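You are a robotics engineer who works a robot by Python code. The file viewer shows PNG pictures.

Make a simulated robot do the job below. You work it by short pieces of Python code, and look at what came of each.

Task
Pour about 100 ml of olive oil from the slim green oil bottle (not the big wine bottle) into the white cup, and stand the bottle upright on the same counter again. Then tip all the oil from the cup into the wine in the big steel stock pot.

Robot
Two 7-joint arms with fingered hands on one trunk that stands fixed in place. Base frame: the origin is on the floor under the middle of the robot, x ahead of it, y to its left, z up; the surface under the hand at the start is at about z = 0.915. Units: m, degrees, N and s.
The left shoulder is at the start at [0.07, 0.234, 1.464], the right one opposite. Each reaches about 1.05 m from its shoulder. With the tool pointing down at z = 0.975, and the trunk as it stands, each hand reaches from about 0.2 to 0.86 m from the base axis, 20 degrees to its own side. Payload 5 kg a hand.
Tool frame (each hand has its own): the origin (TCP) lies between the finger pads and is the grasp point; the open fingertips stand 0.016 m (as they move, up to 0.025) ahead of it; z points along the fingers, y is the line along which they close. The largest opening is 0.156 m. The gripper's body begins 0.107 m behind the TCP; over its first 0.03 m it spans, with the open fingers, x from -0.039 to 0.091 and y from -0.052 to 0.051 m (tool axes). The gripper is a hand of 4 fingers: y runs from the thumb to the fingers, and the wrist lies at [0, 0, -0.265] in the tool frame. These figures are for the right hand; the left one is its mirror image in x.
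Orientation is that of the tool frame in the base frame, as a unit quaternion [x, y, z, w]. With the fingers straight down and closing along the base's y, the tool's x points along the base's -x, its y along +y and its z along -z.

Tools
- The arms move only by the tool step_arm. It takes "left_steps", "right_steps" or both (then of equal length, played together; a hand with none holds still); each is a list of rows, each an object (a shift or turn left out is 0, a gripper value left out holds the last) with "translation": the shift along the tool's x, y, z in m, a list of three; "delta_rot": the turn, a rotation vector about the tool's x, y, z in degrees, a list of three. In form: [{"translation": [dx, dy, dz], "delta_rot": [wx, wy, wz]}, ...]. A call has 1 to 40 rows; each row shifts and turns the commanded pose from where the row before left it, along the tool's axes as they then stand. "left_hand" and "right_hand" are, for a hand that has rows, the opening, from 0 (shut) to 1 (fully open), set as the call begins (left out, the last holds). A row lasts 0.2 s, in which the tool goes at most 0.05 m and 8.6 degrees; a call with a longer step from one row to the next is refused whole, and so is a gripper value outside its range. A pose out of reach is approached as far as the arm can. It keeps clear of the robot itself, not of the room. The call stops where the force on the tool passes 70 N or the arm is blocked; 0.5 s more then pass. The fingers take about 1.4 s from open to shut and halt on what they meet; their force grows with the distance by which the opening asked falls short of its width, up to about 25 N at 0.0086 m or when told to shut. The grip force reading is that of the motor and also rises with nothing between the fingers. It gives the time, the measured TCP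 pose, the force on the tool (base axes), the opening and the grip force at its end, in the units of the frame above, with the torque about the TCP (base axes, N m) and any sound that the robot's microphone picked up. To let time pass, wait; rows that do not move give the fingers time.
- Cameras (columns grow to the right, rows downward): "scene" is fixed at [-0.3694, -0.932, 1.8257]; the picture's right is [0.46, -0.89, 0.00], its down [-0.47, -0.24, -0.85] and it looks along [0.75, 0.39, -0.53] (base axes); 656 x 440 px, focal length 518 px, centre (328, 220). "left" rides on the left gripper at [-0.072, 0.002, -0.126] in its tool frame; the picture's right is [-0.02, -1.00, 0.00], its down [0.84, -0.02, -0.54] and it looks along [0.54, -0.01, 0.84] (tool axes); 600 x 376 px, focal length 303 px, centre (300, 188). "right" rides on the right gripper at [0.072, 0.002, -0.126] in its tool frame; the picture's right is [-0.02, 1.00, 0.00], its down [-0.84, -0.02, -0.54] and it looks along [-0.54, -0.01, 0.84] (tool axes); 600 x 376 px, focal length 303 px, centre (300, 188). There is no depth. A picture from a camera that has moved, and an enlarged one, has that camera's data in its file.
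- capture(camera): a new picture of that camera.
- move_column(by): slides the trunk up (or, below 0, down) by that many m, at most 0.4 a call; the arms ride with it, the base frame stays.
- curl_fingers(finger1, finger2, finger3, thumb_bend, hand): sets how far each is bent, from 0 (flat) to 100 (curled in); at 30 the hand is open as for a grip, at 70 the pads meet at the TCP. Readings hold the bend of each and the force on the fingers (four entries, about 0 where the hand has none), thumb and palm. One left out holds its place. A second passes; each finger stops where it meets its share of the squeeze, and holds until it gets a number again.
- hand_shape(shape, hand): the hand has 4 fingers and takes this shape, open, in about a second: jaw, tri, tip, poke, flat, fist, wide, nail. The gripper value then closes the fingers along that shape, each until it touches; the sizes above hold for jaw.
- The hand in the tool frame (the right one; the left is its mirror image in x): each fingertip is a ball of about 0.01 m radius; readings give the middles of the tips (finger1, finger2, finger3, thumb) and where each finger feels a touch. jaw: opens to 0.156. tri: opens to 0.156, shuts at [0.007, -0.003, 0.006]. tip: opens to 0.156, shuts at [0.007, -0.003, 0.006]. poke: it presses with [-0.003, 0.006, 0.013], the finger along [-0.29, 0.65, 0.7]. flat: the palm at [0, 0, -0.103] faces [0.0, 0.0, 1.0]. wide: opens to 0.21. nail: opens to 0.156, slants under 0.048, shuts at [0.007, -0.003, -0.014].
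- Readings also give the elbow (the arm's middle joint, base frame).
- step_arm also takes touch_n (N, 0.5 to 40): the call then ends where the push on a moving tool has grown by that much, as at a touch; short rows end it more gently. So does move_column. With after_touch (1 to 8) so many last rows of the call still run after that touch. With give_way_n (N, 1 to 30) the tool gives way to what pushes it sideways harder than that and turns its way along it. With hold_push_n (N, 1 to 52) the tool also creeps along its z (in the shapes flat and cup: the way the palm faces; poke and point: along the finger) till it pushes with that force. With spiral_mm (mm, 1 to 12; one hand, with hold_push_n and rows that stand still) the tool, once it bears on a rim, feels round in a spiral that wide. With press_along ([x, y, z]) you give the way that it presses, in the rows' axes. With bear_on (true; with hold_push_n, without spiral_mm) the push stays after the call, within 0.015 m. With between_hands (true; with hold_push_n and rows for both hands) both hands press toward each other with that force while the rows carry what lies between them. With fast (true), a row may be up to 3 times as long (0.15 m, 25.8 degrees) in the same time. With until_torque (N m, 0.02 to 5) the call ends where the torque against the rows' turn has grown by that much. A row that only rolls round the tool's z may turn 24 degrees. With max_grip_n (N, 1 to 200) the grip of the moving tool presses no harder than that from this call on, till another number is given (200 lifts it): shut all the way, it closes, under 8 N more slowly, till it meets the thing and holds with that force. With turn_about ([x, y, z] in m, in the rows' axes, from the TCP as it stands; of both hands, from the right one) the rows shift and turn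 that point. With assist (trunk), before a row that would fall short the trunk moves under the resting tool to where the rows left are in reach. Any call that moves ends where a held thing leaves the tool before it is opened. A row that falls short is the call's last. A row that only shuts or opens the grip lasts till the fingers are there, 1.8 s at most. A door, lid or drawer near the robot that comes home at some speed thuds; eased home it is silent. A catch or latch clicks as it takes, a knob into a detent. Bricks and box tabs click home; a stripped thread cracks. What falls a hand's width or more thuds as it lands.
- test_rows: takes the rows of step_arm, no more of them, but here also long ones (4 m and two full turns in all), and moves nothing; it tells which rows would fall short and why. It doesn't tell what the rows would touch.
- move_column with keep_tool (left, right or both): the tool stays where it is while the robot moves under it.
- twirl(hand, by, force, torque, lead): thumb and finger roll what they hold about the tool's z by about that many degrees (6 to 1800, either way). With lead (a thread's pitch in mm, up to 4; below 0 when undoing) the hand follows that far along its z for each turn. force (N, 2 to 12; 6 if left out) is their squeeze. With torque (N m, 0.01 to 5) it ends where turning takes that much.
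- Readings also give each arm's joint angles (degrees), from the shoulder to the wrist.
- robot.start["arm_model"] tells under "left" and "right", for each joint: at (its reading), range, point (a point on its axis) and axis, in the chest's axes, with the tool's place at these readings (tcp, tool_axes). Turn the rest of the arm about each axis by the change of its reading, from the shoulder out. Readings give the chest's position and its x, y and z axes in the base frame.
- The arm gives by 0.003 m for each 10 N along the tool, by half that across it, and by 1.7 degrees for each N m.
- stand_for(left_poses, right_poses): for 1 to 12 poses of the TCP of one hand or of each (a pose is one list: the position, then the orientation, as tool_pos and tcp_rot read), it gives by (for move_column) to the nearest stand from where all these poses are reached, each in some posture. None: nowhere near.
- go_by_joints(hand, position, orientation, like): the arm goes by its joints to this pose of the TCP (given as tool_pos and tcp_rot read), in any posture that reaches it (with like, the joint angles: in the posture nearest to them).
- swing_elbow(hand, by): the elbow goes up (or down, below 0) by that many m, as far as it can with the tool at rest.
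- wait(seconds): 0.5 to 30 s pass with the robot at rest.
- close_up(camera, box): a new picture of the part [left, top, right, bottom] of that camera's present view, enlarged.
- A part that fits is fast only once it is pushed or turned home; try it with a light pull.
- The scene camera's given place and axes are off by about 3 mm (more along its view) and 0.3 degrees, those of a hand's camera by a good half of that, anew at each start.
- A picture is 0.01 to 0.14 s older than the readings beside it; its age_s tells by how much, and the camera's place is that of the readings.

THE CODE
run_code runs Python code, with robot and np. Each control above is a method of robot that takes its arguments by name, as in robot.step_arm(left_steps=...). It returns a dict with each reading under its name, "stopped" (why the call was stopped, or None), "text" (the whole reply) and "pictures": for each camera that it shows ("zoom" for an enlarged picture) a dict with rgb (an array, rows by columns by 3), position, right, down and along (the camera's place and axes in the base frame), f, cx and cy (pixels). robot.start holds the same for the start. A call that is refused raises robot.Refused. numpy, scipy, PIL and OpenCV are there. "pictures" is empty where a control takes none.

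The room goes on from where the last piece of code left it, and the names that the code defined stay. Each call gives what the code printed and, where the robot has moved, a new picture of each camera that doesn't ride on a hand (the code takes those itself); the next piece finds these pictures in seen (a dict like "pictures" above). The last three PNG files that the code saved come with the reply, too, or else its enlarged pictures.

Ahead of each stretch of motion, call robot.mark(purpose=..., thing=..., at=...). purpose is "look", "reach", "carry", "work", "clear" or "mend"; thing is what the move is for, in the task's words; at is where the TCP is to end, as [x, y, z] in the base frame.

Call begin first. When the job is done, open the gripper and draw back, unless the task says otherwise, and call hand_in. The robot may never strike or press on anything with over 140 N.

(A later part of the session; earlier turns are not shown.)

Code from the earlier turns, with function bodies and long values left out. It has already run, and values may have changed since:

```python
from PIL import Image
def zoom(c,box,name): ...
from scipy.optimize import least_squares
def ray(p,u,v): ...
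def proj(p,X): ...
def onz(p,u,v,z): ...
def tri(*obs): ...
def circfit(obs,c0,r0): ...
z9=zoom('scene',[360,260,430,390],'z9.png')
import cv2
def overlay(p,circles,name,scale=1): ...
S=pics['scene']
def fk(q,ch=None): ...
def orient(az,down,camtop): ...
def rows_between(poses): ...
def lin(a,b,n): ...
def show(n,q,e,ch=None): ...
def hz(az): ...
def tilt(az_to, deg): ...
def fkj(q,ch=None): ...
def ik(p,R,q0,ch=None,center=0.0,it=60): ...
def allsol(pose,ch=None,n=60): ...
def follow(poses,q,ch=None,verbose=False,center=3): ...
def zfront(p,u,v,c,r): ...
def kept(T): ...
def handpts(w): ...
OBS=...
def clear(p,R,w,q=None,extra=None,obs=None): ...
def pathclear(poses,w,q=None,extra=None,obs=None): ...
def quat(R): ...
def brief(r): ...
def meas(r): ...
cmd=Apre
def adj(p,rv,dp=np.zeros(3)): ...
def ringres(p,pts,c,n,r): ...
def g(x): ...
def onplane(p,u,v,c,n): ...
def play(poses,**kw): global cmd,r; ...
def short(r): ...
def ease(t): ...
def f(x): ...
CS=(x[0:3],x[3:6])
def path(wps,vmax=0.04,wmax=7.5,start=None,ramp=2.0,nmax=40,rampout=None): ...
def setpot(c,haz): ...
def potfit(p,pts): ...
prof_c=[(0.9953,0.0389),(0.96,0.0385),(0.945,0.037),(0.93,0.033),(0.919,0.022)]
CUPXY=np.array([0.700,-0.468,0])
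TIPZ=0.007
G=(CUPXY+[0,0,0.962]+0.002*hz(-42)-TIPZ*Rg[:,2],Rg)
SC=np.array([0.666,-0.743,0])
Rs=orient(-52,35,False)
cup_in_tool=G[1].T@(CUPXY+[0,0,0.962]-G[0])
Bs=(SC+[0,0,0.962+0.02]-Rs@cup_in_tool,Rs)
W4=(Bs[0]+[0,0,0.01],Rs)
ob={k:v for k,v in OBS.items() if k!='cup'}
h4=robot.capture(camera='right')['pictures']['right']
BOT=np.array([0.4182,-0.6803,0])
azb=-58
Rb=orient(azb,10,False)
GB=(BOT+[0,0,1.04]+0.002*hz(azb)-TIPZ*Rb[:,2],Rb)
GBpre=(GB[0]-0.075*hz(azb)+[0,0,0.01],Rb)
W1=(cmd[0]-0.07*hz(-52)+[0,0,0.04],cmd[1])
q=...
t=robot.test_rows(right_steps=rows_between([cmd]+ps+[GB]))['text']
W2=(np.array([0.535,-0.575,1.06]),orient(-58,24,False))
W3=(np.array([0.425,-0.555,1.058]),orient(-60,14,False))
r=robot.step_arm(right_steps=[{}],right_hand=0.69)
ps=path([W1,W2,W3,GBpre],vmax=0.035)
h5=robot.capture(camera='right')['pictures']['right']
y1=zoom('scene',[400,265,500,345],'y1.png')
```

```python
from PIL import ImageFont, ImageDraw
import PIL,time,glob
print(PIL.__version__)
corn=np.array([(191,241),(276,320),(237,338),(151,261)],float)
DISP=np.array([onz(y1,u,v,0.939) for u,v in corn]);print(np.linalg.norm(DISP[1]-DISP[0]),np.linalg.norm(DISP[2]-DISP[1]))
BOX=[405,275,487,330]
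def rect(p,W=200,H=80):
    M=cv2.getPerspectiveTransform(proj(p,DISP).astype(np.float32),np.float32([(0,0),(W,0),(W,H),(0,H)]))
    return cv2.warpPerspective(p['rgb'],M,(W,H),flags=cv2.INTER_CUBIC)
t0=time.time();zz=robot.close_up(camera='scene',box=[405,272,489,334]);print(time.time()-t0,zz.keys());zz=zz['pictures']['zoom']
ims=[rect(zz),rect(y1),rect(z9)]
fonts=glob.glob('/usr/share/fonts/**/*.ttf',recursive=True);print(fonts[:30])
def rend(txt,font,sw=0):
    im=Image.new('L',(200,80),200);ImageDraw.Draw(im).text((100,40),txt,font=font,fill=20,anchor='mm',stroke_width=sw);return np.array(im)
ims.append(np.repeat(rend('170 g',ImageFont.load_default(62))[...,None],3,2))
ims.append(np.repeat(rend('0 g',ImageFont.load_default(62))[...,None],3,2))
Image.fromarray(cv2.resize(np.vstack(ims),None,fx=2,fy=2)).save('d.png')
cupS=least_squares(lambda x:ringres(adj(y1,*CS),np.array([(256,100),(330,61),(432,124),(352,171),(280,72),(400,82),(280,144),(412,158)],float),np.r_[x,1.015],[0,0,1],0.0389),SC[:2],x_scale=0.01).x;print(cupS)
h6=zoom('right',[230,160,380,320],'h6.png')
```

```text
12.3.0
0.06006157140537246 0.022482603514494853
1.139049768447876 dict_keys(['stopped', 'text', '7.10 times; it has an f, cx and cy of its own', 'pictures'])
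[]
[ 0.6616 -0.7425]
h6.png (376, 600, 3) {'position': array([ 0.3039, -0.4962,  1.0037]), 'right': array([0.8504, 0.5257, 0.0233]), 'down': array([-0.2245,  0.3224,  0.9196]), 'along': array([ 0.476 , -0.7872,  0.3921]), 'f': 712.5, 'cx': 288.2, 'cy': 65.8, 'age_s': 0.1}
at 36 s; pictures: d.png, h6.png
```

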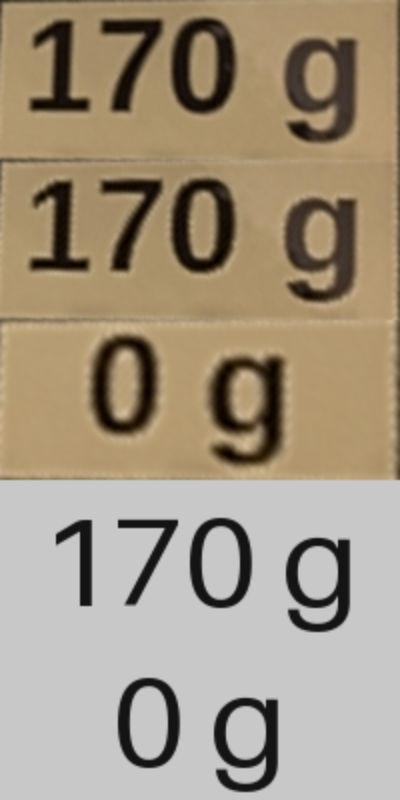

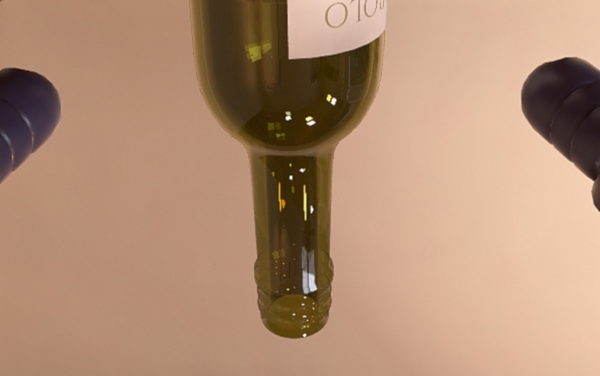

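```python
from scipy.interpolate import splprep,splev
def curve(pts,closed=False):
    pts=np.array(pts,float)
    if closed: pts=np.vstack([pts,pts[0]])
    tck,_=splprep(pts.T,s=0,per=closed,k=min(3,len(pts)-1));return np.array(splev(np.linspace(0,1,60),tck)).T
STK={0:[curve([(18,12),(27,19),(29,32),(27,45),(18,52),(9,45),(7,32),(9,19)],True)],
 1:[[(7,20),(19,13)],[(19.5,12),(19.5,52)],[(7,52),(31,52)]],
 2:[curve([(7,20),(11,14),(18,12),(26,15),(28,22),(23,31),(12,41),(6,52)]),[(6,52),(30,52)]],
 3:[curve([(7,19),(11,14),(18,12),(26,15),(27,22),(23,29),(16,31)]),curve([(16,31),(25,34),(29,42),(26,49),(18,52),(10,50),(6,44)])],
 4:[[(25,12),(25,53)],[(23,12),(4,42)],[(4,43),(32,43)]],
 5:[[(28,13),(9,13),(8,31)],curve([(8,31),(14,28),(21,27),(28,33),(29,42),(25,50),(17,52),(10,50),(6,45)])],
 6:[curve([(28,18),(25,14),(19,12),(10,17),(7,32),(9,45),(18,52),(27,48),(29,39),(26,31),(19,28),(12,30),(8,36)])],
 7:[[(6,13),(30,13)],curve([(30,14),(21,28),(16,41),(14,53)])],
 8:[curve([(18,12),(26,15),(27,22),(24,28),(18,31),(12,28),(9,22),(10,15)],True),curve([(18,31),(27,35),(29,42),(26,50),(18,52),(10,50),(7,42),(9,35)],True)],
 9:[curve([(8,46),(11,50),(17,52),(26,47),(29,32),(27,19),(18,12),(9,16),(7,25),(10,33),(17,36),(24,34),(28,28)])]}
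def drawn(d):
    im=np.zeros((64*4,36*4),np.uint8)
    for s_ in STK[d]: cv2.polylines(im,[np.round(np.array(s_)*4).astype(np.int32)],False,255,30)
    return cv2.GaussianBlur(cv2.resize(im,(36,64),interpolation=cv2.INTER_AREA).astype(np.float32)/255,(0,0),1.2)
TM={d:[drawn(d)] for d in range(10)}
def ink(im):
    g=im[...,1].astype(np.float32);return cv2.GaussianBlur(np.clip(1-g/np.percentile(g[:, :125],80),0,1),(0,0),0.8)
X0=[11.5,47.5,83.5]
def scores(im):
    g=np.pad(ink(im),4,mode='edge');out=np.zeros((3,10))
    for i,x0 in enumerate(X0):
        x0=int(x0);c=g[4+3-3:4+61+3,4+x0-3:4+x0+36+3]
        for d in range(10): out[i,d]=max(cv2.matchTemplate(c,t[3:61],cv2.TM_CCOEFF_NORMED).max() for t in TM[d])
    return out
def ocr(im,lo=165,hi=330):
    sc=scores(im);v=np.arange(lo,hi+1);tot=sc[0,v//100]+sc[1,v//10%10]+sc[2,v%10];i=tot.argmax()
    return int(v[i]),round(float(min(sc[0,v[i]//100],sc[1,v[i]//10%10],sc[2,v[i]%10])),2)
print(np.round(scores(ims[0]),2),ocr(ims[0]),ocr(ims[1]))
Image.fromarray((cv2.resize(np.hstack([TM[d][0] for d in range(10)]+[ink(ims[0])[:64,11:120]]),None,fx=2,fy=2)*255).astype(np.uint8)).save('d.png')
BOT=np.array([0.4172,-0.6810,0])
GB=(BOT+[0,0,1.036]+0.002*hz(azb)-TIPZ*Rb[:,2],Rb)
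short(play(path([GB],vmax=0.028,ramp=1.5)))
r=robot.step_arm(right_steps=[{}],right_hand=0.0,max_grip_n=25);short(r)
print(r['right_fingertips'],r['right_gripper_force'])
GBm=meas(r)
h5=robot.capture(camera='right')['pictures']['right']
overlay(h5,[(BOT[0],BOT[1],z,r_) for z,r_ in ((1.0,0.0305),(1.06,0.0305),(1.10,0.0305),(1.1978,0.0135))],'h5.png')
y2=zoom('scene',[340,260,440,390],'y2.png')
overlay(adj(y2,*CS),[(BOT[0],BOT[1],z,r_) for z,r_ in ((0.92,0.03),(1.1978,0.0135))],'y2.png')
```

```text
[[0.31 0.95 0.52 0.55 0.38 0.37 0.35 0.53 0.42 0.41]
 [0.26 0.42 0.61 0.45 0.15 0.26 0.26 0.96 0.35 0.38]
 [0.94 0.2  0.43 0.65 0.31 0.66 0.78 0.16 0.72 0.78]] (170, 0.94) (170, 0.93)
None t 37.9 pos [0.4126, -0.6785, 1.0361] F [-0.4, -0.8, -0.3] M [-0.03, -0.01, -0.02] w 0.1036 ff [0.1, 0.0, 0.0, 0.0, 0.0, 0.0] touch None q [-1.3, 90.8, -68.7, 109.0, -25.3, -86.7, 63.9] []
None t 40.6 pos [0.4127, -0.6785, 1.0361] F [1.2, 0.3, 0.4] M [0.0, 0.01, -0.01] w 0.0551 ff [22.9, 21.4, 23.0, 0.1, 22.4, 0.0] touch [[0.0219, 0.0304, 0.006], [-0.0216, 0.0308, 0.0023], [-0.0225, -0.0301, 0.0053], [0.022, -0.03, 0.0049]] q [-1.2, 90.9, -68.7, 109.1, -25.2, -86.5, 63.9] []
[[0.0226, 0.0374, 0.0056], [-0.022, 0.0365, 0.0058], [-0.022, -0.0367, 0.0055], [0.0221, -0.0358, 0.0057]] 25.2
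y2.png (440, 656, 3) {'position': array([-0.3694, -0.932 ,  1.8257]), 'right': array([ 0.4594, -0.8882,  0.    ]), 'down': array([-0.4696, -0.2429, -0.8488]), 'along': array([ 0.7539,  0.39  , -0.5287]), 'f': 1753.2, 'cx': 118.2, 'cy': -135.4, 'age_s': 0.097}
at 41 s; pictures: scene, d.png, h5.png, y2.png
```

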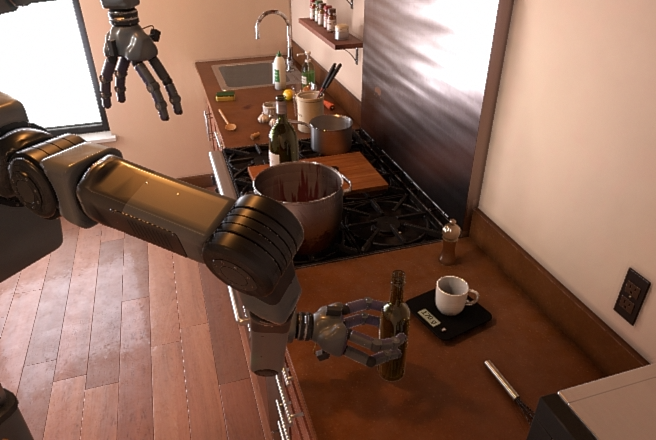

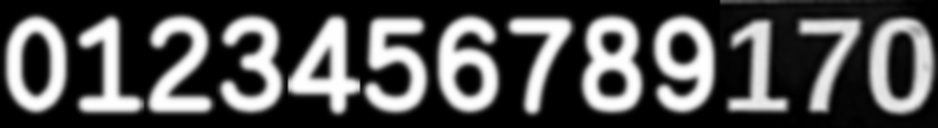

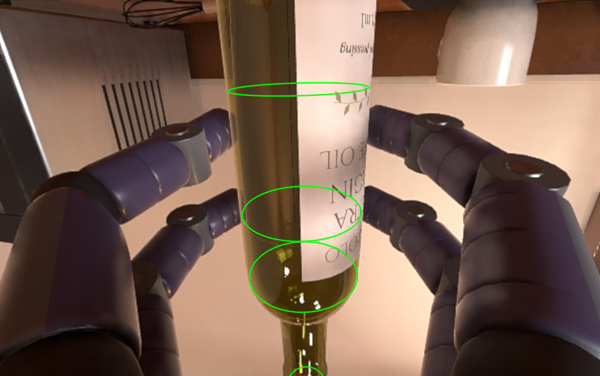

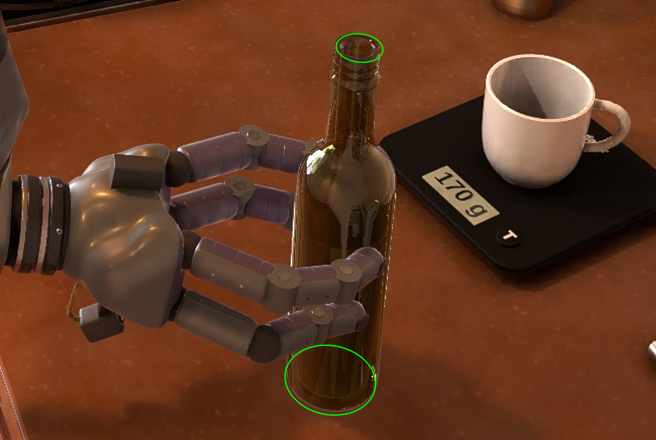

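```python
mouth_t=GB[1].T@(np.array([0.4168,-0.6805,1.198])-GB[0]); axis_t=GB[1].T@np.array([0,0,1.])
print(mouth_t,axis_t)
AZP=-45;TO=-125
CS_xy=np.r_[cupS,0]
def pour(T,lipz,back=0.008,side=0.0):
    R_=tilt(TO,T)@orient(AZP,10,False);t=np.radians(T)
    lip=CS_xy-back*hz(TO)+side*hz(TO+90)+[0,0,lipz]
    mouth=lip-0.0105*(np.cos(t)*hz(TO)-np.sin(t)*np.array([0,0,1]))
    return (mouth-R_@mouth_t,R_)
botpts=np.array([np.r_[mouth_t-axis_t*s_,r_] for s_,r_ in [(0.012,0.016),(0.04,0.016),(0.07,0.016),(0.10,0.031),(0.13,0.031),(0.16,0.031),(0.19,0.031),(0.22,0.031),(0.26,0.036)]]+[[sx*0.022,sy*0.065,-0.055,0.016] for sx in(-1,1) for sy in (-1,1)])
W1=(GB[0]+[0.004,0.004,0.05],GB[1])
W2=(np.array([0.56,-0.615,1.11]),tilt(TO,8)@orient(-52,10,False))
W3=(np.array([0.70,-0.60,1.10]),tilt(TO,40)@orient(-46,10,False))
W4=pour(72,1.09)
print(W4[0],pour(84,1.04)[0])
ps=path([W1,W2,W3,W4],vmax=0.026,wmax=5,ramp=3,rampout=5)
ob={k:v for k,v in OBS.items() if k!='bottle'};ob['cup']=(cupS[0],cupS[1],0.04,1.016);ob['scale']=(0.66,-0.738,0.11,0.94)
q=np.array(r['right_joint angles'])
for i,(p,R_) in enumerate(ps+[pour(78,1.06),pour(82,1.042),pour(88,1.04),pour(92,1.04)]):
    q,e=ik(p,R_,q,center=1,it=20)
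    print(i,p,np.round(q),{k:round(float(v),3) for k,v in clear(p,R_,0.06,q,botpts,ob).items() if v<0.05})
t=robot.test_rows(right_steps=rows_between([cmd]+ps+[pour(82,1.042),pour(92,1.04)]))['text'];print(t)
```

```text
[-0.1591 -0.0001 -0.0237] [-0.9848  0.     -0.1736]
[ 0.7525 -0.6054  1.0511] [ 0.7552 -0.6016  1.0344]
0 [ 0.4147 -0.6768  1.0435] [ -1.  92. -69. 110. -25. -87.  64.] {'counter': -0.012}
1 [ 0.4151 -0.6763  1.0561] [ -1.  94. -69. 112. -24. -87.  64.] {'counter': 0.001}
2 [ 0.4164 -0.6749  1.0749] [ -0.  97. -69. 115. -23. -87.  64.] {'counter': 0.02}
3 [ 0.4274 -0.6675  1.0938] [  1.  99. -68. 118. -22. -87.  62.] {'counter': 0.039}
4 [ 0.4491 -0.6564  1.1   ] [  2.  97. -66. 118. -21. -86.  60.] {'counter': 0.045}
5 [ 0.4716 -0.6459  1.1038] [  4.  95. -65. 117. -21. -85.  57.] {'counter': 0.049}
6 [ 0.4946 -0.6361  1.1065] [  5.  93. -63. 116. -21. -84.  55.] {}
7 [ 0.518  -0.627   1.1084] [  6.  91. -61. 115. -21. -82.  53.] {}
8 [ 0.5419 -0.6192  1.1097] [  8.  88. -60. 113. -22. -80.  51.] {}
9 [ 0.5665 -0.6139  1.11  ] [  9.  86. -59. 111. -22. -78.  50.] {'scale': 0.049}
10 [ 0.5914 -0.6102  1.1095] [ 11.  84. -57. 109. -22. -74.  51.] {'scale': 0.047}
11 [ 0.6159 -0.6071  1.1085] [ 12.  81. -56. 106. -23. -71.  53.] {'scale': 0.049}
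12 [ 0.6373 -0.6046  1.1072] [ 13.  79. -55. 103. -23. -67.  56.] {}
13 [ 0.6563 -0.6027  1.1057] [ 14.  77. -54. 101. -24. -64.  59.] {}
14 [ 0.6733 -0.6013  1.104 ] [ 14.  75. -53.  98. -25. -61.  62.] {}
15 [ 0.6885 -0.6003  1.102 ] [ 15.  74. -52.  96. -26. -58.  66.] {}
16 [ 0.7014 -0.6     1.0997] [ 15.  72. -51.  94. -27. -55.  70.] {}
17 [ 0.713  -0.6     1.0958] [ 15.  71. -50.  91. -29. -52.  75.] {}
18 [ 0.7238 -0.6002  1.0902] [ 15.  69. -49.  89. -31. -49.  80.] {}
19 [ 0.7333 -0.6007  1.083 ] [ 15.  67. -48.  86. -34. -46.  86.] {}
20 [ 0.7414 -0.6015  1.0748] [ 15.  65. -47.  83. -37. -44.  92.] {}
21 [ 0.7466 -0.6024  1.0672] [ 15.  63. -46.  80. -40. -42.  97.] {}
22 [ 0.7498 -0.6034  1.0609] [ 15.  62. -45.  78. -42. -40. 101.] {}
23 [ 0.7514 -0.6044  1.056 ] [ 14.  61. -44.  77. -44. -39. 105.] {}
24 [ 0.7522 -0.605   1.0527] [ 14.  60. -43.  76. -46. -38. 107.] {}
25 [ 0.7525 -0.6054  1.0511] [ 13.  60. -43.  75. -46. -38. 108.] {}
26 [ 0.7544 -0.6028  1.0376] [ 13.  58. -41.  72. -52. -36. 118.] {'counter': 0.046, 'cup': 0.031, 'scale': 0.041}
27 [ 0.755  -0.6018  1.0308] [ 12.  57. -40.  70. -56. -34. 125.] {'counter': 0.04, 'cup': 0.016, 'scale': 0.035}
28 [ 0.7552 -0.6016  1.0457] [ 11.  58. -38.  72. -58. -33. 131.] {'cup': 0.018, 'scale': 0.047}
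29 [ 0.7547 -0.6022  1.0569] [  9.  58. -36.  73. -59. -33. 135.] {'cup': 0.019}
every row is in reach
right fingertips at the last pose, as now bent (base frame): [[0.773, -0.59, 1.094], [0.754, -0.629, 1.09], [0.746, -0.62, 1.019], [0.764, -0.581, 1.022]]
at 41 s; pictures: scene
```

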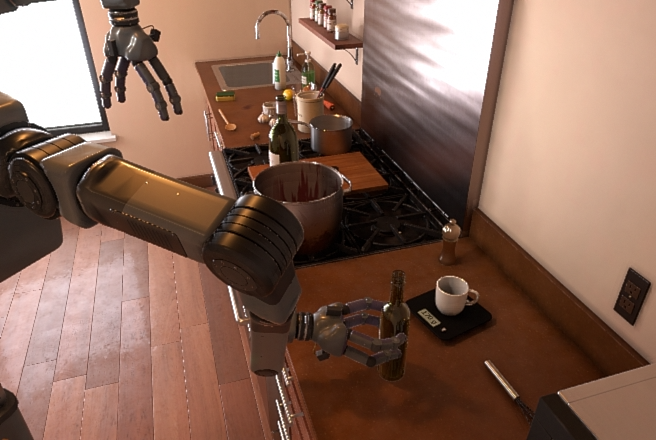

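```python
robot.mark(purpose='carry',thing='slim green oil bottle',at=W4[0].tolist())
short(play(ps));print(r['right_fingertips'])
def drawbottle(p,pose,name,extra=()):
    im=np.ascontiguousarray(p['rgb']).copy();t=np.linspace(0,2*np.pi,60)
    ax=pose[1]@axis_t;m=pose[0]+pose[1]@mouth_t;a=np.cross(ax,[0,0,1]);a/=np.linalg.norm(a);b=np.cross(ax,a)
    for s_,r_ in ((0,0.0135),(0.10,0.0305),(0.278,0.0305)):
        P=m-ax*s_+r_*(np.outer(np.cos(t),a)+np.outer(np.sin(t),b))
        cv2.polylines(im,[np.round(proj(p,P)*16).astype(np.int32)],True,(0,255,0),1,cv2.LINE_AA,4)
    Image.fromarray(im).save(name)
y1=zoom('scene',[370,210,500,340],'y1.png');drawbottle(adj(y1,*CS),meas(r),'y1.png')
h5=robot.capture(camera='right')['pictures']['right'];drawbottle(h5,meas(r),'h5.png')
y2=zoom('scene',[410,240,490,310],'y2.png')
print(ocr(rect(y1)))
```

```text
None t 46.9 pos [0.7518, -0.6047, 1.0523] F [-0.1, -0.1, -6.6] M [-0.1, 0.1, 0.01] w 0.0551 ff [22.1, 20.9, 24.5, 0.1, 25.3, 0.0] touch [[0.0219, 0.0297, 0.006], [-0.0223, 0.0301, 0.0032], [-0.0219, -0.0302, 0.0054], [0.0222, -0.0309, 0.0052]] q [17.2, 62.8, -49.3, 76.2, -45.3, -39.7, 111.4] []
[[0.0225, 0.0363, 0.0059], [-0.022, 0.0365, 0.0058], [-0.022, -0.0367, 0.0055], [0.0223, -0.0372, 0.0059]]
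y1.png (440, 656, 3) {'position': array([-0.3694, -0.932 ,  1.8257]), 'right': array([ 0.4594, -0.8882,  0.    ]), 'down': array([-0.4696, -0.2429, -0.8488]), 'along': array([ 0.7539,  0.39  , -0.5287]), 'f': 1753.2, 'cx': -34.2, 'cy': 33.8, 'age_s': 0.119}
y2.png (440, 656, 3) {'position': array([-0.3694, -0.932 ,  1.8257]), 'right': array([ 0.4594, -0.8882,  0.    ]), 'down': array([-0.4696, -0.2429, -0.8488]), 'along': array([ 0.7539,  0.39  , -0.5287]), 'f': 3256.0, 'cx': -438.9, 'cy': -125.7, 'age_s': 0.119}
(170, 0.94)
at 47 s; pictures: scene, y1.png, h5.png, y2.png
```

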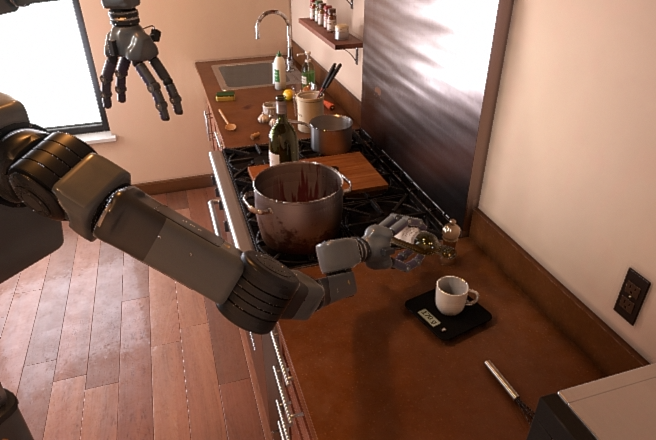

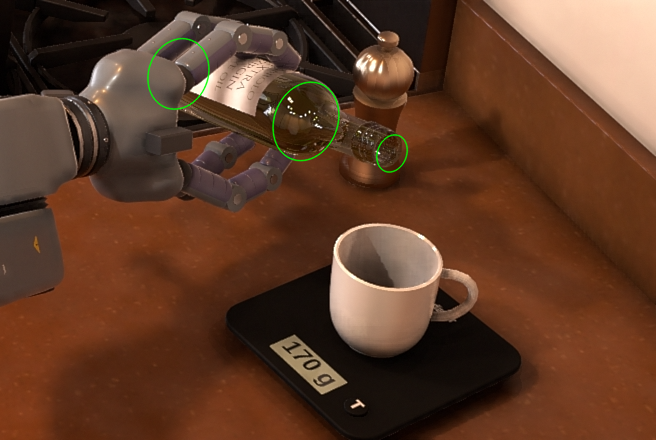

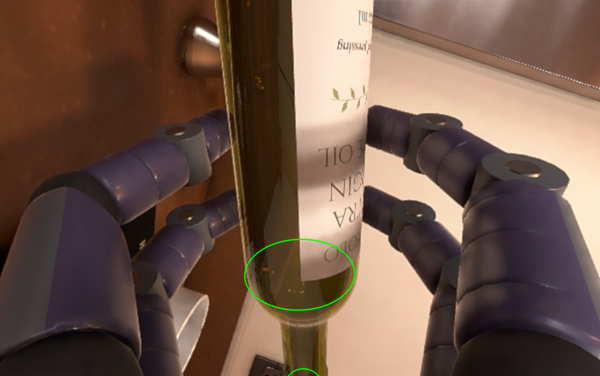

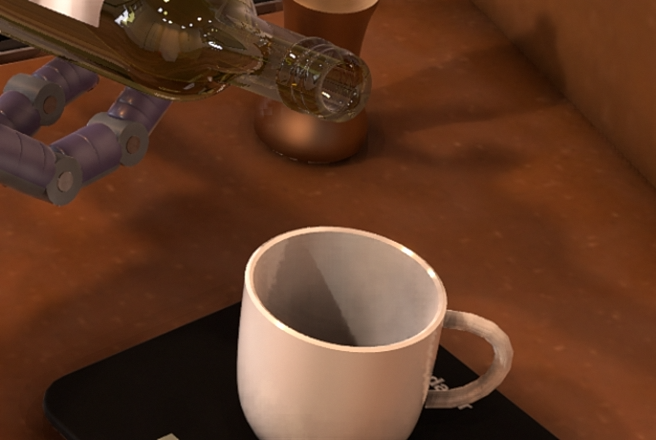

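```python
def lipz(T): return max(1.038,1.018+0.16*np.cos(np.radians(T)))
LOG=[];SHOTS=[]
PBOX=[400,250,490,335]
def weigh():
    p=robot.close_up(camera='scene',box=PBOX)['pictures']['zoom']
    im=rect(p);v,c=ocr(im);SHOTS.append((p,im));return v,c
def tiltto(T1,n=1):
    global T
    ps=[pour(t,lipz(t)) for t in np.linspace(T,T1,n+1)[1:]]
    play(ps);T=T1
    v,c=weigh();LOG.append((r['clock'],round(T,2),v,c,r['right_wrist_force'][2]));print(LOG[-1],r['stopped'] or '');return v,c
robot.mark(purpose='work',thing='slim green oil bottle',at=pour(86,1.038)[0].tolist())
play(path([pour(79,lipz(79))],vmax=0.006,wmax=1.0,ramp=1,rampout=2));T=79
v,c=weigh();print(r['clock'],v,c)
while v<173 and T<88:
    v,c=tiltto(T+(0.8 if T<81 else 0.5),2)
    if c<0.7:break
Image.fromarray(SHOTS[-1][0]['rgb']).save('y1.png')
y2=zoom('scene',PBOX,'y2.png');print(ocr(rect(y2)))
```

```text
49.2 170 0.93
(49.9, 79.8, 170, 0.93, -5.0) 
(50.8, 80.6, 170, 0.93, -6.5) 
(51.7, 81.4, 170, 0.93, -5.8) 
(52.6, 81.9, 170, 0.93, -5.9) 
(53.4, 82.4, 170, 0.93, -5.5) 
(54.1, 82.9, 170, 0.93, -6.7) 
(55.1, 83.4, 170, 0.93, -6.2) 
(55.7, 83.9, 170, 0.93, -6.1) 
(56.4, 84.4, 170, 0.93, -5.9) 
(57.2, 84.9, 170, 0.93, -6.0) 
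(58.1, 85.4, 170, 0.93, -6.2) 
(59.1, 85.9, 170, 0.93, -7.1) 
(59.8, 86.4, 170, 0.93, -5.6) 
(60.6, 86.9, 170, 0.93, -6.6) 
(61.5, 87.4, 172, 0.93, -5.7) 
(62.4, 87.9, 176, 0.93, -6.8) 
y2.png (440, 656, 3) {'position': array([-0.3694, -0.932 ,  1.8257]), 'right': array([ 0.4594, -0.8882,  0.    ]), 'down': array([-0.4696, -0.2429, -0.8488]), 'along': array([ 0.7539,  0.39  , -0.5287]), 'f': 2681.4, 'cx': -277.6, 'cy': -155.3, 'age_s': 0.115}
(177, 0.93)
at 63 s; pictures: scene, y1.png, y2.png
```

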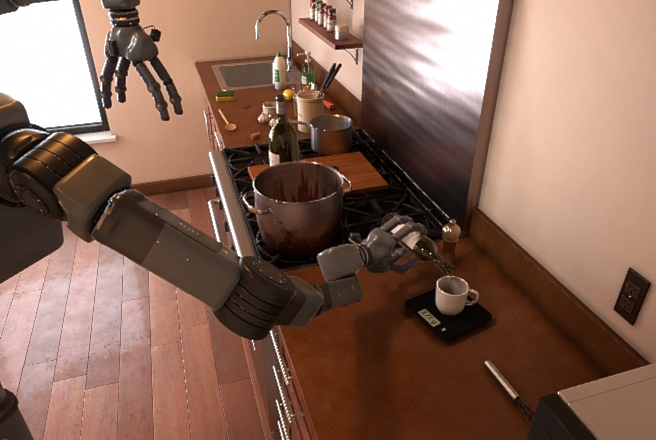

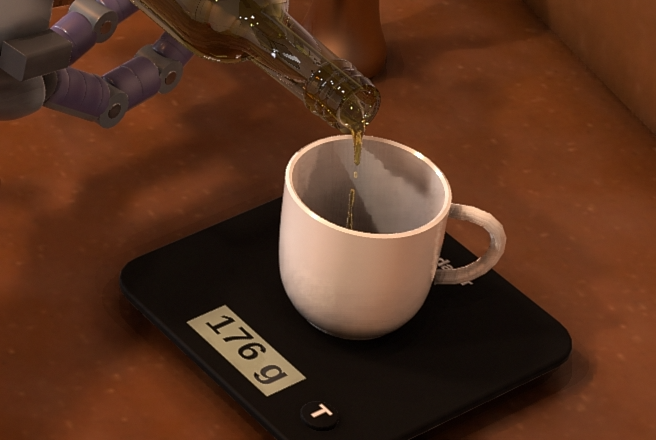

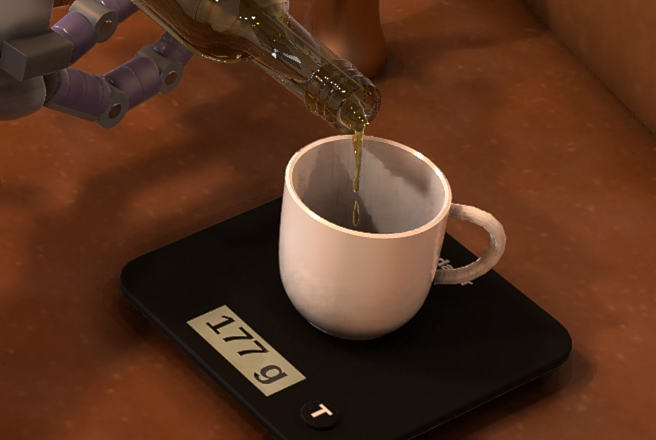

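```python
TARGET=261.5
hist=[]
dT=0.0
for it in range(70):
    v,c=tiltto(T+dT,1)
    hist.append((r['clock'],v))
    if c<0.7 or r['stopped']:break
    if len(hist)>=2:
        k=-3 if len(hist)>=3 else -2
        rate=(hist[-1][1]-hist[k][1])/(hist[-1][0]-hist[k][0])
    else: rate=4
    if v+max(rate,0)*1.1>=TARGET:break
    want=7 if TARGET-v>35 else 4
    dT=float(np.clip(0.15+0.08*(want-rate),0,0.45))
    if T+dT>96:break
print('stop at',v,rate)
# tip back quickly so the stream breaks, mouth still over the cup
play([pour(T-4,1.042),pour(T-9,1.05),pour(T-12,1.058)]);T=T-12
r=robot.wait(seconds=1.0)
v,c=weigh();print(r['clock'],v,c)
Image.fromarray(SHOTS[-2][0]['rgb']).save('y1.png');Image.fromarray(SHOTS[-1][0]['rgb']).save('y2.png')
```

```text
(66.8, 87.9, 191, 0.93, -6.9) 
(67.4, 88.29, 192, 0.93, -6.8) 
(68.1, 88.74, 195, 0.92, -5.3) 
(68.8, 89.19, 198, 0.89, -5.1) 
(69.4, 89.56, 203, 0.93, -5.9) 
(70.2, 89.77, 208, 0.89, -5.4) 
(70.5, 89.91, 211, 0.93, -5.8) 
(71.4, 90.04, 218, 0.89, -5.4) 
(71.9, 90.08, 220, 0.93, -6.2) 
(72.5, 90.28, 225, 0.92, -6.2) 
(73.3, 90.48, 230, 0.93, -5.8) 
(73.6, 90.48, 233, 0.93, -6.4) 
(74.0, 90.48, 235, 0.92, -5.5) 
(74.4, 90.48, 238, 0.89, -5.8) 
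(74.8, 90.48, 240, 0.93, -4.7) 
(75.2, 90.48, 242, 0.93, -6.1) 
(75.6, 90.55, 244, 0.93, -5.6) 
(76.4, 90.62, 247, 0.93, -5.3) 
(77.0, 90.76, 250, 0.93, -5.5) 
(77.3, 90.89, 251, 0.93, -5.5) 
(77.7, 91.0, 253, 0.93, -5.2) 
(78.5, 91.13, 256, 0.93, -5.9) 
(78.8, 91.26, 258, 0.89, -5.4) 
stop at 258 4.545454545454569
80.9 262 0.93
at 81 s; pictures: scene, y1.png, y2.png
```

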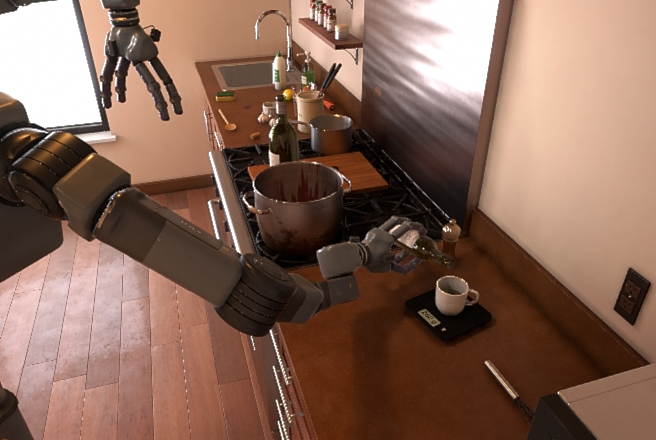

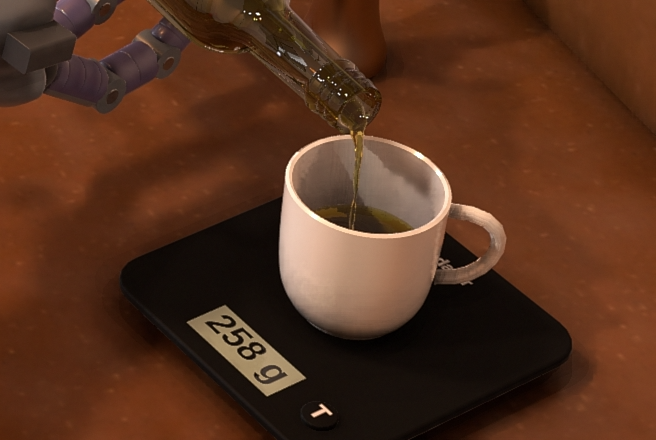

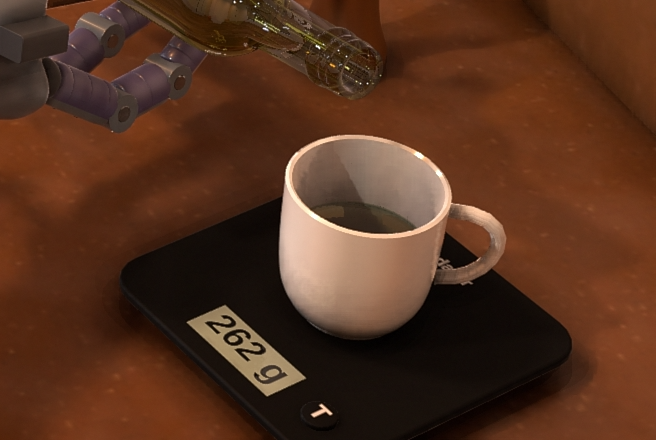

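```python
W4=pour(68,1.11)
W3=(np.array([0.70,-0.60,1.10]),tilt(TO,38)@orient(-46,10,False))
W2=(np.array([0.56,-0.615,1.105]),tilt(TO,6)@orient(-52,10,False))
W1=(GB[0]+[0.012,0.008,0.045],GB[1])
W0=(GB[0]+[0,0,0.008],GB[1])
ps=path([W4,W3,W2,W1,W0],vmax=0.028,wmax=6,ramp=2,rampout=4)
print(len(ps),pathclear(ps[:-4],0.06,np.array(r['right_joint angles']),botpts,ob))
t=robot.test_rows(right_steps=rows_between([cmd]+ps))['text'];print(t);assert t.startswith('every')
robot.mark(purpose='carry',thing='slim green oil bottle',at=GB[0].tolist())
short(play(ps))
short(play([(cmd[0]-[0,0,0.002*k],cmd[1]) for k in range(1,9)],touch_n=5))
y2=zoom('scene',[340,260,490,390],'y2.png')
overlay(adj(y2,*CS),[(BOT[0],BOT[1],z,r_) for z,r_ in ((0.92,0.03),(1.1978,0.0135))],'y2.png')
```

```text
23 {'pot': np.float64(0.129), 'poth1': np.float64(0.131), 'poth2': np.float64(0.271), 'mill': np.float64(0.089), 'counter': np.float64(0.033), 'cup': np.float64(0.038), 'scale': np.float64(0.041)}
every row is in reach
right fingertips at the last pose, as now bent (base frame): [[0.446, -0.659, 1.022], [0.45, -0.665, 1.065], [0.389, -0.703, 1.065], [0.384, -0.697, 1.022]]
None t 86.6 pos [0.414, -0.6765, 1.0454] F [0.4, -0.1, -5.3] M [0.0, 0.01, -0.01] w 0.0545 ff [24.8, 22.3, 23.2, 0.1, 24.5, 0.0] touch [[0.0222, 0.0297, 0.0062], [-0.0221, 0.0297, 0.0034], [-0.0218, -0.0295, 0.0056], [0.0231, -0.03, 0.0052]] q [-1.5, 92.2, -68.3, 110.7, -24.8, -87.2, 63.8] []
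stopped in row 6 (right hand): the force on the tool changed by as much as was asked; the commanded pose now lies on the row's line, as far along as the tool got t 88.3 pos [0.4144, -0.6754, 1.0376] F [0.8, -1.2, -1.9] M [0.07, 0.01, 0.0] w 0.0545 ff [25.2, 22.8, 23.2, 0.0, 24.6, 0.1] touch [[0.0217, 0.0304, 0.0064], [-0.022, 0.0297, 0.0042], [-0.022, -0.0299, 0.0049], [0.0229, -0.0307, 0.0052]] q [-1.6, 90.9, -68.3, 109.5, -25.2, -87.1, 63.7] []
y2.png (440, 656, 3) {'position': array([-0.3694, -0.932 ,  1.8257]), 'right': array([ 0.4594, -0.8882,  0.    ]), 'down': array([-0.4696, -0.2429, -0.8488]), 'along': array([ 0.7539,  0.39  , -0.5287]), 'f': 1753.2, 'cx': 33.5, 'cy': -135.4, 'age_s': 0.113}
at 88 s; pictures: scene, y2.png
```

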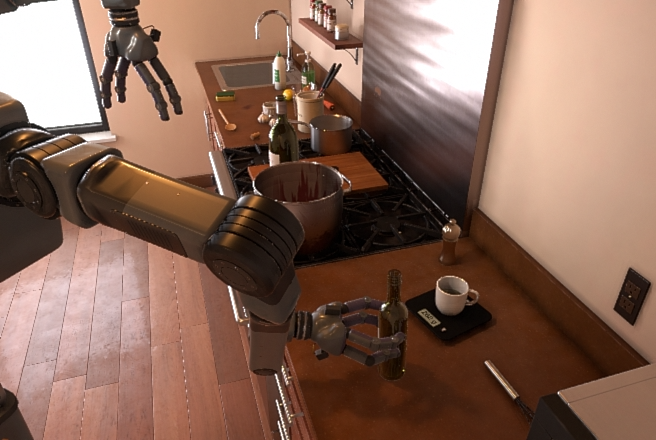

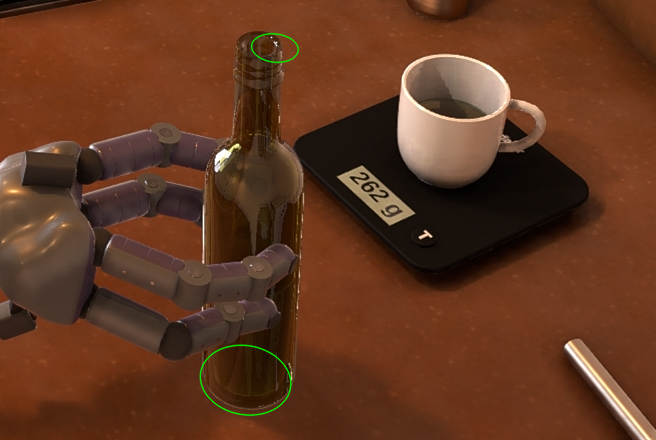

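```python
base=np.array([0.417,-0.681,0.919])
Q=tilt(-58,2.0)
short(play([(base+Q@(cmd[0]-base)-[0,0,0.0012],Q@cmd[1])]))
robot.mark(purpose='clear',thing='slim green oil bottle',at=GBpre[0].tolist())
r=robot.step_arm(right_steps=[{}],right_hand=0.69);short(r)
y2=zoom('scene',[340,260,490,390],'y2.png')
overlay(adj(y2,*CS),[(BOT[0],BOT[1],z,r_) for z,r_ in ((0.92,0.03),(1.1978,0.0135))],'y2.png')
h5=robot.capture(camera='right')['pictures']['right']
overlay(h5,[(BOT[0],BOT[1],z,r_) for z,r_ in ((1.0,0.0305),(1.06,0.0305),(1.10,0.0305),(1.1978,0.0135))],'h5.png')
```

```text
None t 88.9 pos [0.4143, -0.6795, 1.036] F [0.6, -0.5, -2.9] M [0.03, -0.05, -0.05] w 0.0545 ff [25.2, 22.2, 23.2, 0.0, 24.1, 0.0] touch [[0.023, 0.0295, 0.0063], [-0.0215, 0.0302, 0.0033], [-0.0214, -0.0301, 0.0056], [0.0233, -0.0296, 0.0045]] q [-1.5, 92.3, -68.1, 110.4, -23.7, -85.1, 63.5] []
None t 91.3 pos [0.4151, -0.6786, 1.0372] F [-0.2, -0.4, 0.5] M [0.02, 0.04, 0.01] w 0.1061 ff [0.0, 0.0, 0.1, 0.0, 0.1, 0.0] touch None q [-1.5, 92.1, -68.1, 110.1, -23.8, -85.0, 63.4] []
y2.png (440, 656, 3) {'position': array([-0.3694, -0.932 ,  1.8257]), 'right': array([ 0.4594, -0.8882,  0.    ]), 'down': array([-0.4696, -0.2429, -0.8488]), 'along': array([ 0.7539,  0.39  , -0.5287]), 'f': 1753.2, 'cx': 33.5, 'cy': -135.4, 'age_s': 0.108}
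at 91 s; pictures: scene, y2.png, h5.png
```

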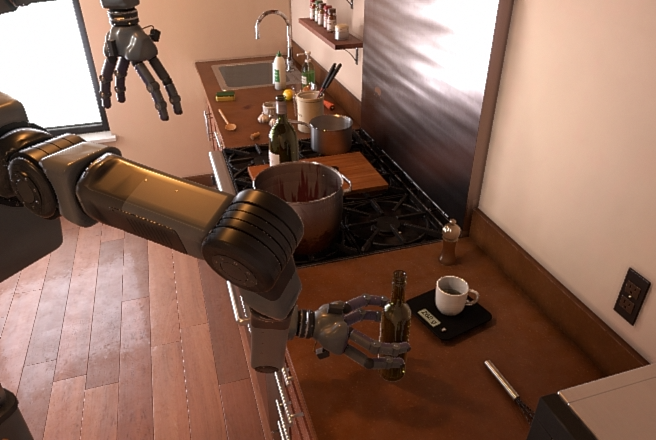

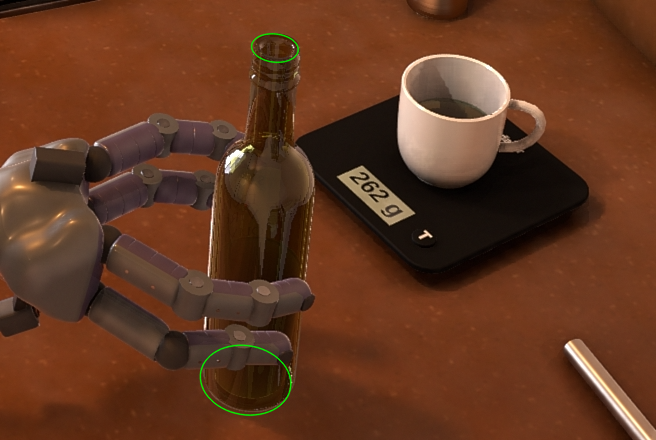

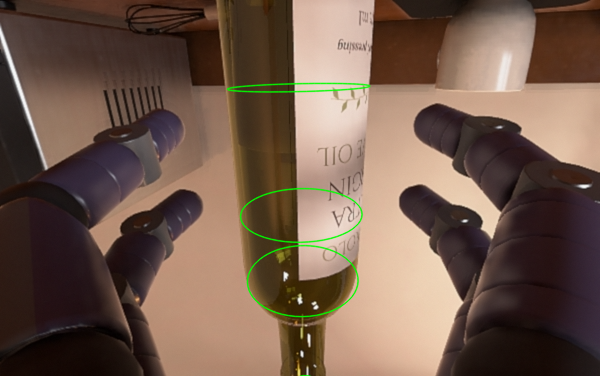

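```python
CUP2=np.array([0.664,-0.742,0])
Rs=orient(-52,35,False)
G2=(CUP2+[0,0,0.980]+0.002*hz(-52)-TIPZ*Rs[:,2],Rs)
rim_t=Rs.T@(CUP2+[0,0,1.0145]-G2[0]);up_t=Rs.T@np.array([0,0,1.])
cuppts=np.array([np.r_[rim_t-up_t*s_,0.04] for s_ in (0.015,0.04)]+[[sx*0.022,sy*0.068,-0.055,0.016] for sx in(-1,1) for sy in (-1,1)])
POT=np.array([0.796,-0.226,0])
print('wine bottle',onz(adj(S,*CS),283,172,0.95))
def tip(T,az0=-10,az1=60,beta=42):
    az=az0+(az1-az0)*T/125;to=az+beta;t=np.radians(T)
    R_=tilt(to,T)@orient(az,35,False)
    lip=POT-0.015*hz(to)+[0,0,np.interp(T,[0,45,70,95,125],[1.225,1.205,1.18,1.16,1.155])]
    rim=lip-0.037*(np.cos(t)*hz(to)-np.sin(t)*np.array([0,0,1]))
    return (rim-R_@rim_t,R_)
ob={k:v for k,v in OBS.items() if k!='cup'};ob['wine']=(0.99,-0.02,0.06,1.3)
LH=np.array([[0.452+sx*0.022,-0.014+sy*0.088,z] for sx in(-1,1) for sy in(-1,1) for z in(1.418,1.48,1.55)])
qs,e=ik(*G2,[24,69,-58,76,4,-46,17])
for az0,az1 in ((-10,60),(0,70),(-15,75)):
    print(az0,az1)
    q,e=follow(lin(G2,tip(0,az0,az1),12),qs,center=1)
    for T_ in range(0,126,5):
        p,R_=tip(T_,az0,az1);q,e=ik(p,R_,q,center=1,it=20);pts=fk(q)[2]
        F=np.array([pts[3]+(pts[5]-pts[3])*t for t in np.linspace(0,1,10)])
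        dl=np.linalg.norm(F[:,None]-LH[None],axis=2).min()
        if T_%25==0:print(T_,p,np.round(q),'wrist',np.round(pts[5],2),'left',round(dl,2),{k:round(float(v),3) for k,v in clear(p,R_,0.07,q,cuppts,ob).items() if v<0.08})
```

```text
wine bottle [1.115  0.0327 0.95  ]
-10 60
0 [ 0.7482 -0.2529  1.1945] [ 39.  56. -58. 117.  10. -68. -17.] wrist [ 0.53 -0.22  1.35] left 0.15 {'pot': 0.019, 'poth2': 0.069}
25 [ 0.7498 -0.2703  1.2031] [ 53.  54. -61. 112.  34. -80. -49.] wrist [ 0.59 -0.23  1.41] left 0.17 {'pot': 0.027}
50 [ 0.7619 -0.2801  1.2109] [ 65.  47. -69. 102.  41. -92. -74.] wrist [ 0.64 -0.2   1.43] left 0.18 {'pot': 0.037}
75 [ 0.7785 -0.2779  1.2065] [ 73.  39. -83.  94.  36. -99. -94.] wrist [ 0.67 -0.14  1.4 ] left 0.16 {'pot': 0.032, 'poth1': 0.077}
100 [ 0.7922 -0.264   1.2036] [  77.   34.  -97.   90.   24. -100. -107.] wrist [ 0.65 -0.08  1.34] left 0.14 {'pot': 0.022, 'poth1': 0.073, 'poth2': 0.064}
125 [ 0.7971 -0.2433  1.2051] [  78.   32. -111.   89.    5. -100. -117.] wrist [ 0.61 -0.06  1.25] left 0.15 {'pot': 0.017, 'poth1': 0.08, 'poth2': 0.057}
0 70
0 [ 0.7536 -0.2608  1.1945] [ 39.  62. -58. 117.  16. -56. -24.] wrist [ 0.54 -0.26  1.35] left 0.19 {'pot': 0.019, 'poth2': 0.072}
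25 [ 0.7582 -0.2776  1.2031] [ 54.  59. -62. 112.  40. -71. -59.] wrist [ 0.59 -0.26  1.41] left 0.2 {'pot': 0.027}
50 [ 0.7718 -0.2852  1.2109] [ 66.  51. -70. 103.  43. -85. -84.] wrist [ 0.64 -0.22  1.43] left 0.2 {'pot': 0.037}
75 [ 0.7878 -0.2802  1.2065] [  72.   44.  -82.   97.   34.  -91. -101.] wrist [ 0.65 -0.16  1.4 ] left 0.17 {'pot': 0.032, 'poth1': 0.071}
100 [ 0.7988 -0.2641  1.2036] [  75.   40.  -96.   96.   19.  -92. -113.] wrist [ 0.63 -0.11  1.34] left 0.14 {'pot': 0.022, 'poth1': 0.07, 'poth2': 0.072}
125 [ 0.8001 -0.2428  1.2051] [  75.   39. -108.   95.   -4.  -91. -120.] wrist [ 0.58 -0.1   1.25] left 0.17 {'pot': 0.017, 'poth1': 0.079, 'poth2': 0.06}
-15 75
0 [ 0.7461 -0.2486  1.1945] [ 40.  52. -59. 116.   7. -74. -14.] wrist [ 0.54 -0.19  1.35] left 0.13 {'pot': 0.019, 'poth2': 0.067}
25 [ 0.749  -0.2694  1.2031] [ 52.  54. -60. 112.  33. -81. -48.] wrist [ 0.59 -0.22  1.41] left 0.17 {'pot': 0.027, 'poth2': 0.08}
50 [ 0.7648 -0.2818  1.2109] [ 64.  48. -69. 103.  41. -91. -78.] wrist [ 0.64 -0.2   1.43] left 0.19 {'pot': 0.037}
75 [ 0.785  -0.2797  1.2065] [ 72.  42. -82.  96.  34. -94. -99.] wrist [ 0.66 -0.15  1.4 ] left 0.16 {'pot': 0.032, 'poth1': 0.073}
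100 [ 0.7995 -0.264   1.2036] [  75.   40.  -96.   96.   18.  -92. -114.] wrist [ 0.63 -0.11  1.34] left 0.14 {'pot': 0.022, 'poth1': 0.069, 'poth2': 0.072}
125 [ 0.8016 -0.2424  1.2051] [  74.   42. -107.   97.   -8.  -86. -121.] wrist [ 0.57 -0.12  1.25] left 0.17 {'pot': 0.017, 'poth1': 0.077, 'poth2': 0.063}
at 91 s; pictures: none, as the robot has not moved
```

```python
W0=(GB[0]-0.07*hz(azb)+[0,0,0.01],Rb)
W3=(np.array([0.425,-0.555,1.058]),orient(-60,14,False))
W2=(np.array([0.535,-0.575,1.055]),orient(-58,24,False))
G2pre=(G2[0]-0.07*hz(-52)+[0,0,0.035],Rs)
ps=path([W0,W3,W2,G2pre],vmax=0.035)
OBS['cup']=(CUP2[0],CUP2[1],0.04,1.016)
print(pathclear(ps+lin(G2pre,G2,3),0.108,np.array(r['right_joint angles'])))
t=robot.test_rows(right_steps=rows_between([cmd]+ps+[G2]))['text'];print(t);assert t.startswith('every')
robot.mark(purpose='reach',thing='white cup',at=G2[0].tolist())
short(play(ps))
h5=robot.capture(camera='right')['pictures']['right']
h6=zoom('right',[200,20,400,220],'h6.png')
overlay(h6,[(CUP2[0],CUP2[1],z+0.0192,r_) for z,r_ in prof_c],'h6.png')
```

```text
{'pot': np.float64(0.204), 'poth1': np.float64(0.292), 'poth2': np.float64(0.273), 'bottle': np.float64(0.018), 'mill': np.float64(0.136), 'counter': np.float64(0.032), 'cup': np.float64(0.013)}
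every row is in reach
right fingertips at the last pose, as now bent (base frame): [[0.706, -0.694, 0.962], [0.722, -0.714, 0.998], [0.623, -0.791, 0.998], [0.607, -0.771, 0.961]]
None t 94.6 pos [0.6198, -0.6852, 1.0192] F [-1.0, 0.7, -0.4] M [0.0, 0.0, 0.01] w 0.1062 ff [0.1, 0.0, 0.1, 0.0, 0.0, 0.0] touch None q [14.4, 78.5, -53.1, 94.9, 2.9, -55.4, 23.1] []
h6.png (376, 600, 3) {'position': array([ 0.5304, -0.5704,  1.0336]), 'right': array([0.7962, 0.6048, 0.0181]), 'down': array([ 0.0037, -0.0347,  0.9994]), 'along': array([ 0.6051, -0.7956, -0.0298]), 'f': 570.0, 'cx': 300.0, 'cy': 315.8, 'age_s': 0.097}
at 95 s; pictures: scene, h6.png
```

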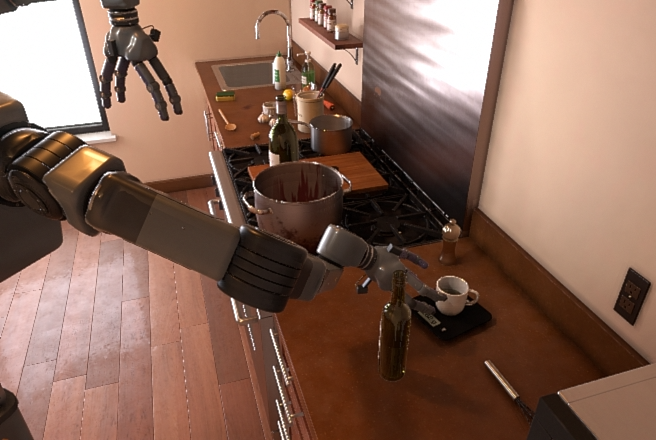

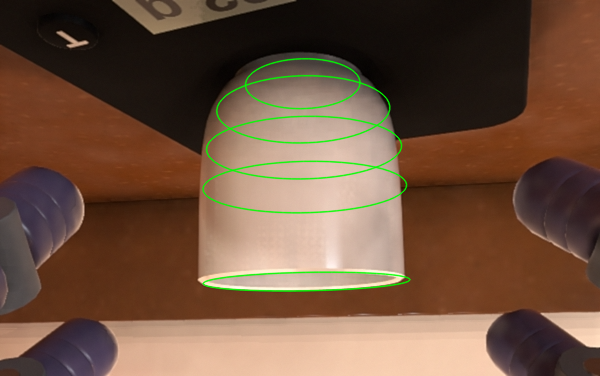

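```python
CUP2=np.array([0.6628,-0.7429,0])
G2=(CUP2+[0,0,0.980]+0.002*hz(-52)-TIPZ*Rs[:,2],Rs)
short(play(path([G2],vmax=0.025,ramp=1.5)))
print('scale',weigh())
r=robot.step_arm(right_steps=[{}],right_hand=0.0,max_grip_n=15);short(r)
print(r['right_fingertips'],r['right_gripper_force'])
h6=robot.capture(camera='right')['pictures']['right']
overlay(h6,[(CUP2[0],CUP2[1],z+0.0192,r_) for z,r_ in prof_c],'h6.png')
y1=zoom('scene',[390,245,510,350],'y1.png')
```

```text
None t 96.0 pos [0.6612, -0.739, 0.9831] F [0.8, -0.4, 0.3] M [0.0, 0.0, 0.02] w 0.1062 ff [0.1, 0.0, 0.0, 0.2, 0.0, 0.0] touch None q [21.7, 68.6, -55.5, 76.6, 2.4, -46.5, 17.0] []
scale (262, 0.94)
None t 98.3 pos [0.6611, -0.739, 0.9828] F [-0.6, -0.3, 0.3] M [0.02, 0.05, -0.02] w 0.0644 ff [11.9, 12.9, 11.4, 0.0, 12.4, 0.0] touch [[0.0215, 0.036, 0.0063], [-0.0212, 0.0352, 0.0033], [-0.02, -0.0356, 0.0033], [0.0209, -0.035, 0.0081]] q [21.7, 68.6, -55.5, 76.5, 2.6, -46.5, 16.8] []
[[0.022, 0.0417, 0.0061], [-0.0221, 0.0409, 0.0068], [-0.0219, -0.0408, 0.0063], [0.0225, -0.0422, 0.0064]] 14.6
y1.png (440, 656, 3) {'position': array([-0.3694, -0.932 ,  1.8257]), 'right': array([ 0.4594, -0.8882,  0.    ]), 'down': array([-0.4696, -0.2429, -0.8488]), 'along': array([ 0.7539,  0.39  , -0.5287]), 'f': 2170.7, 'cx': -183.2, 'cy': -104.8, 'age_s': 0.129}
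at 98 s; pictures: scene, h6.png, y1.png
```

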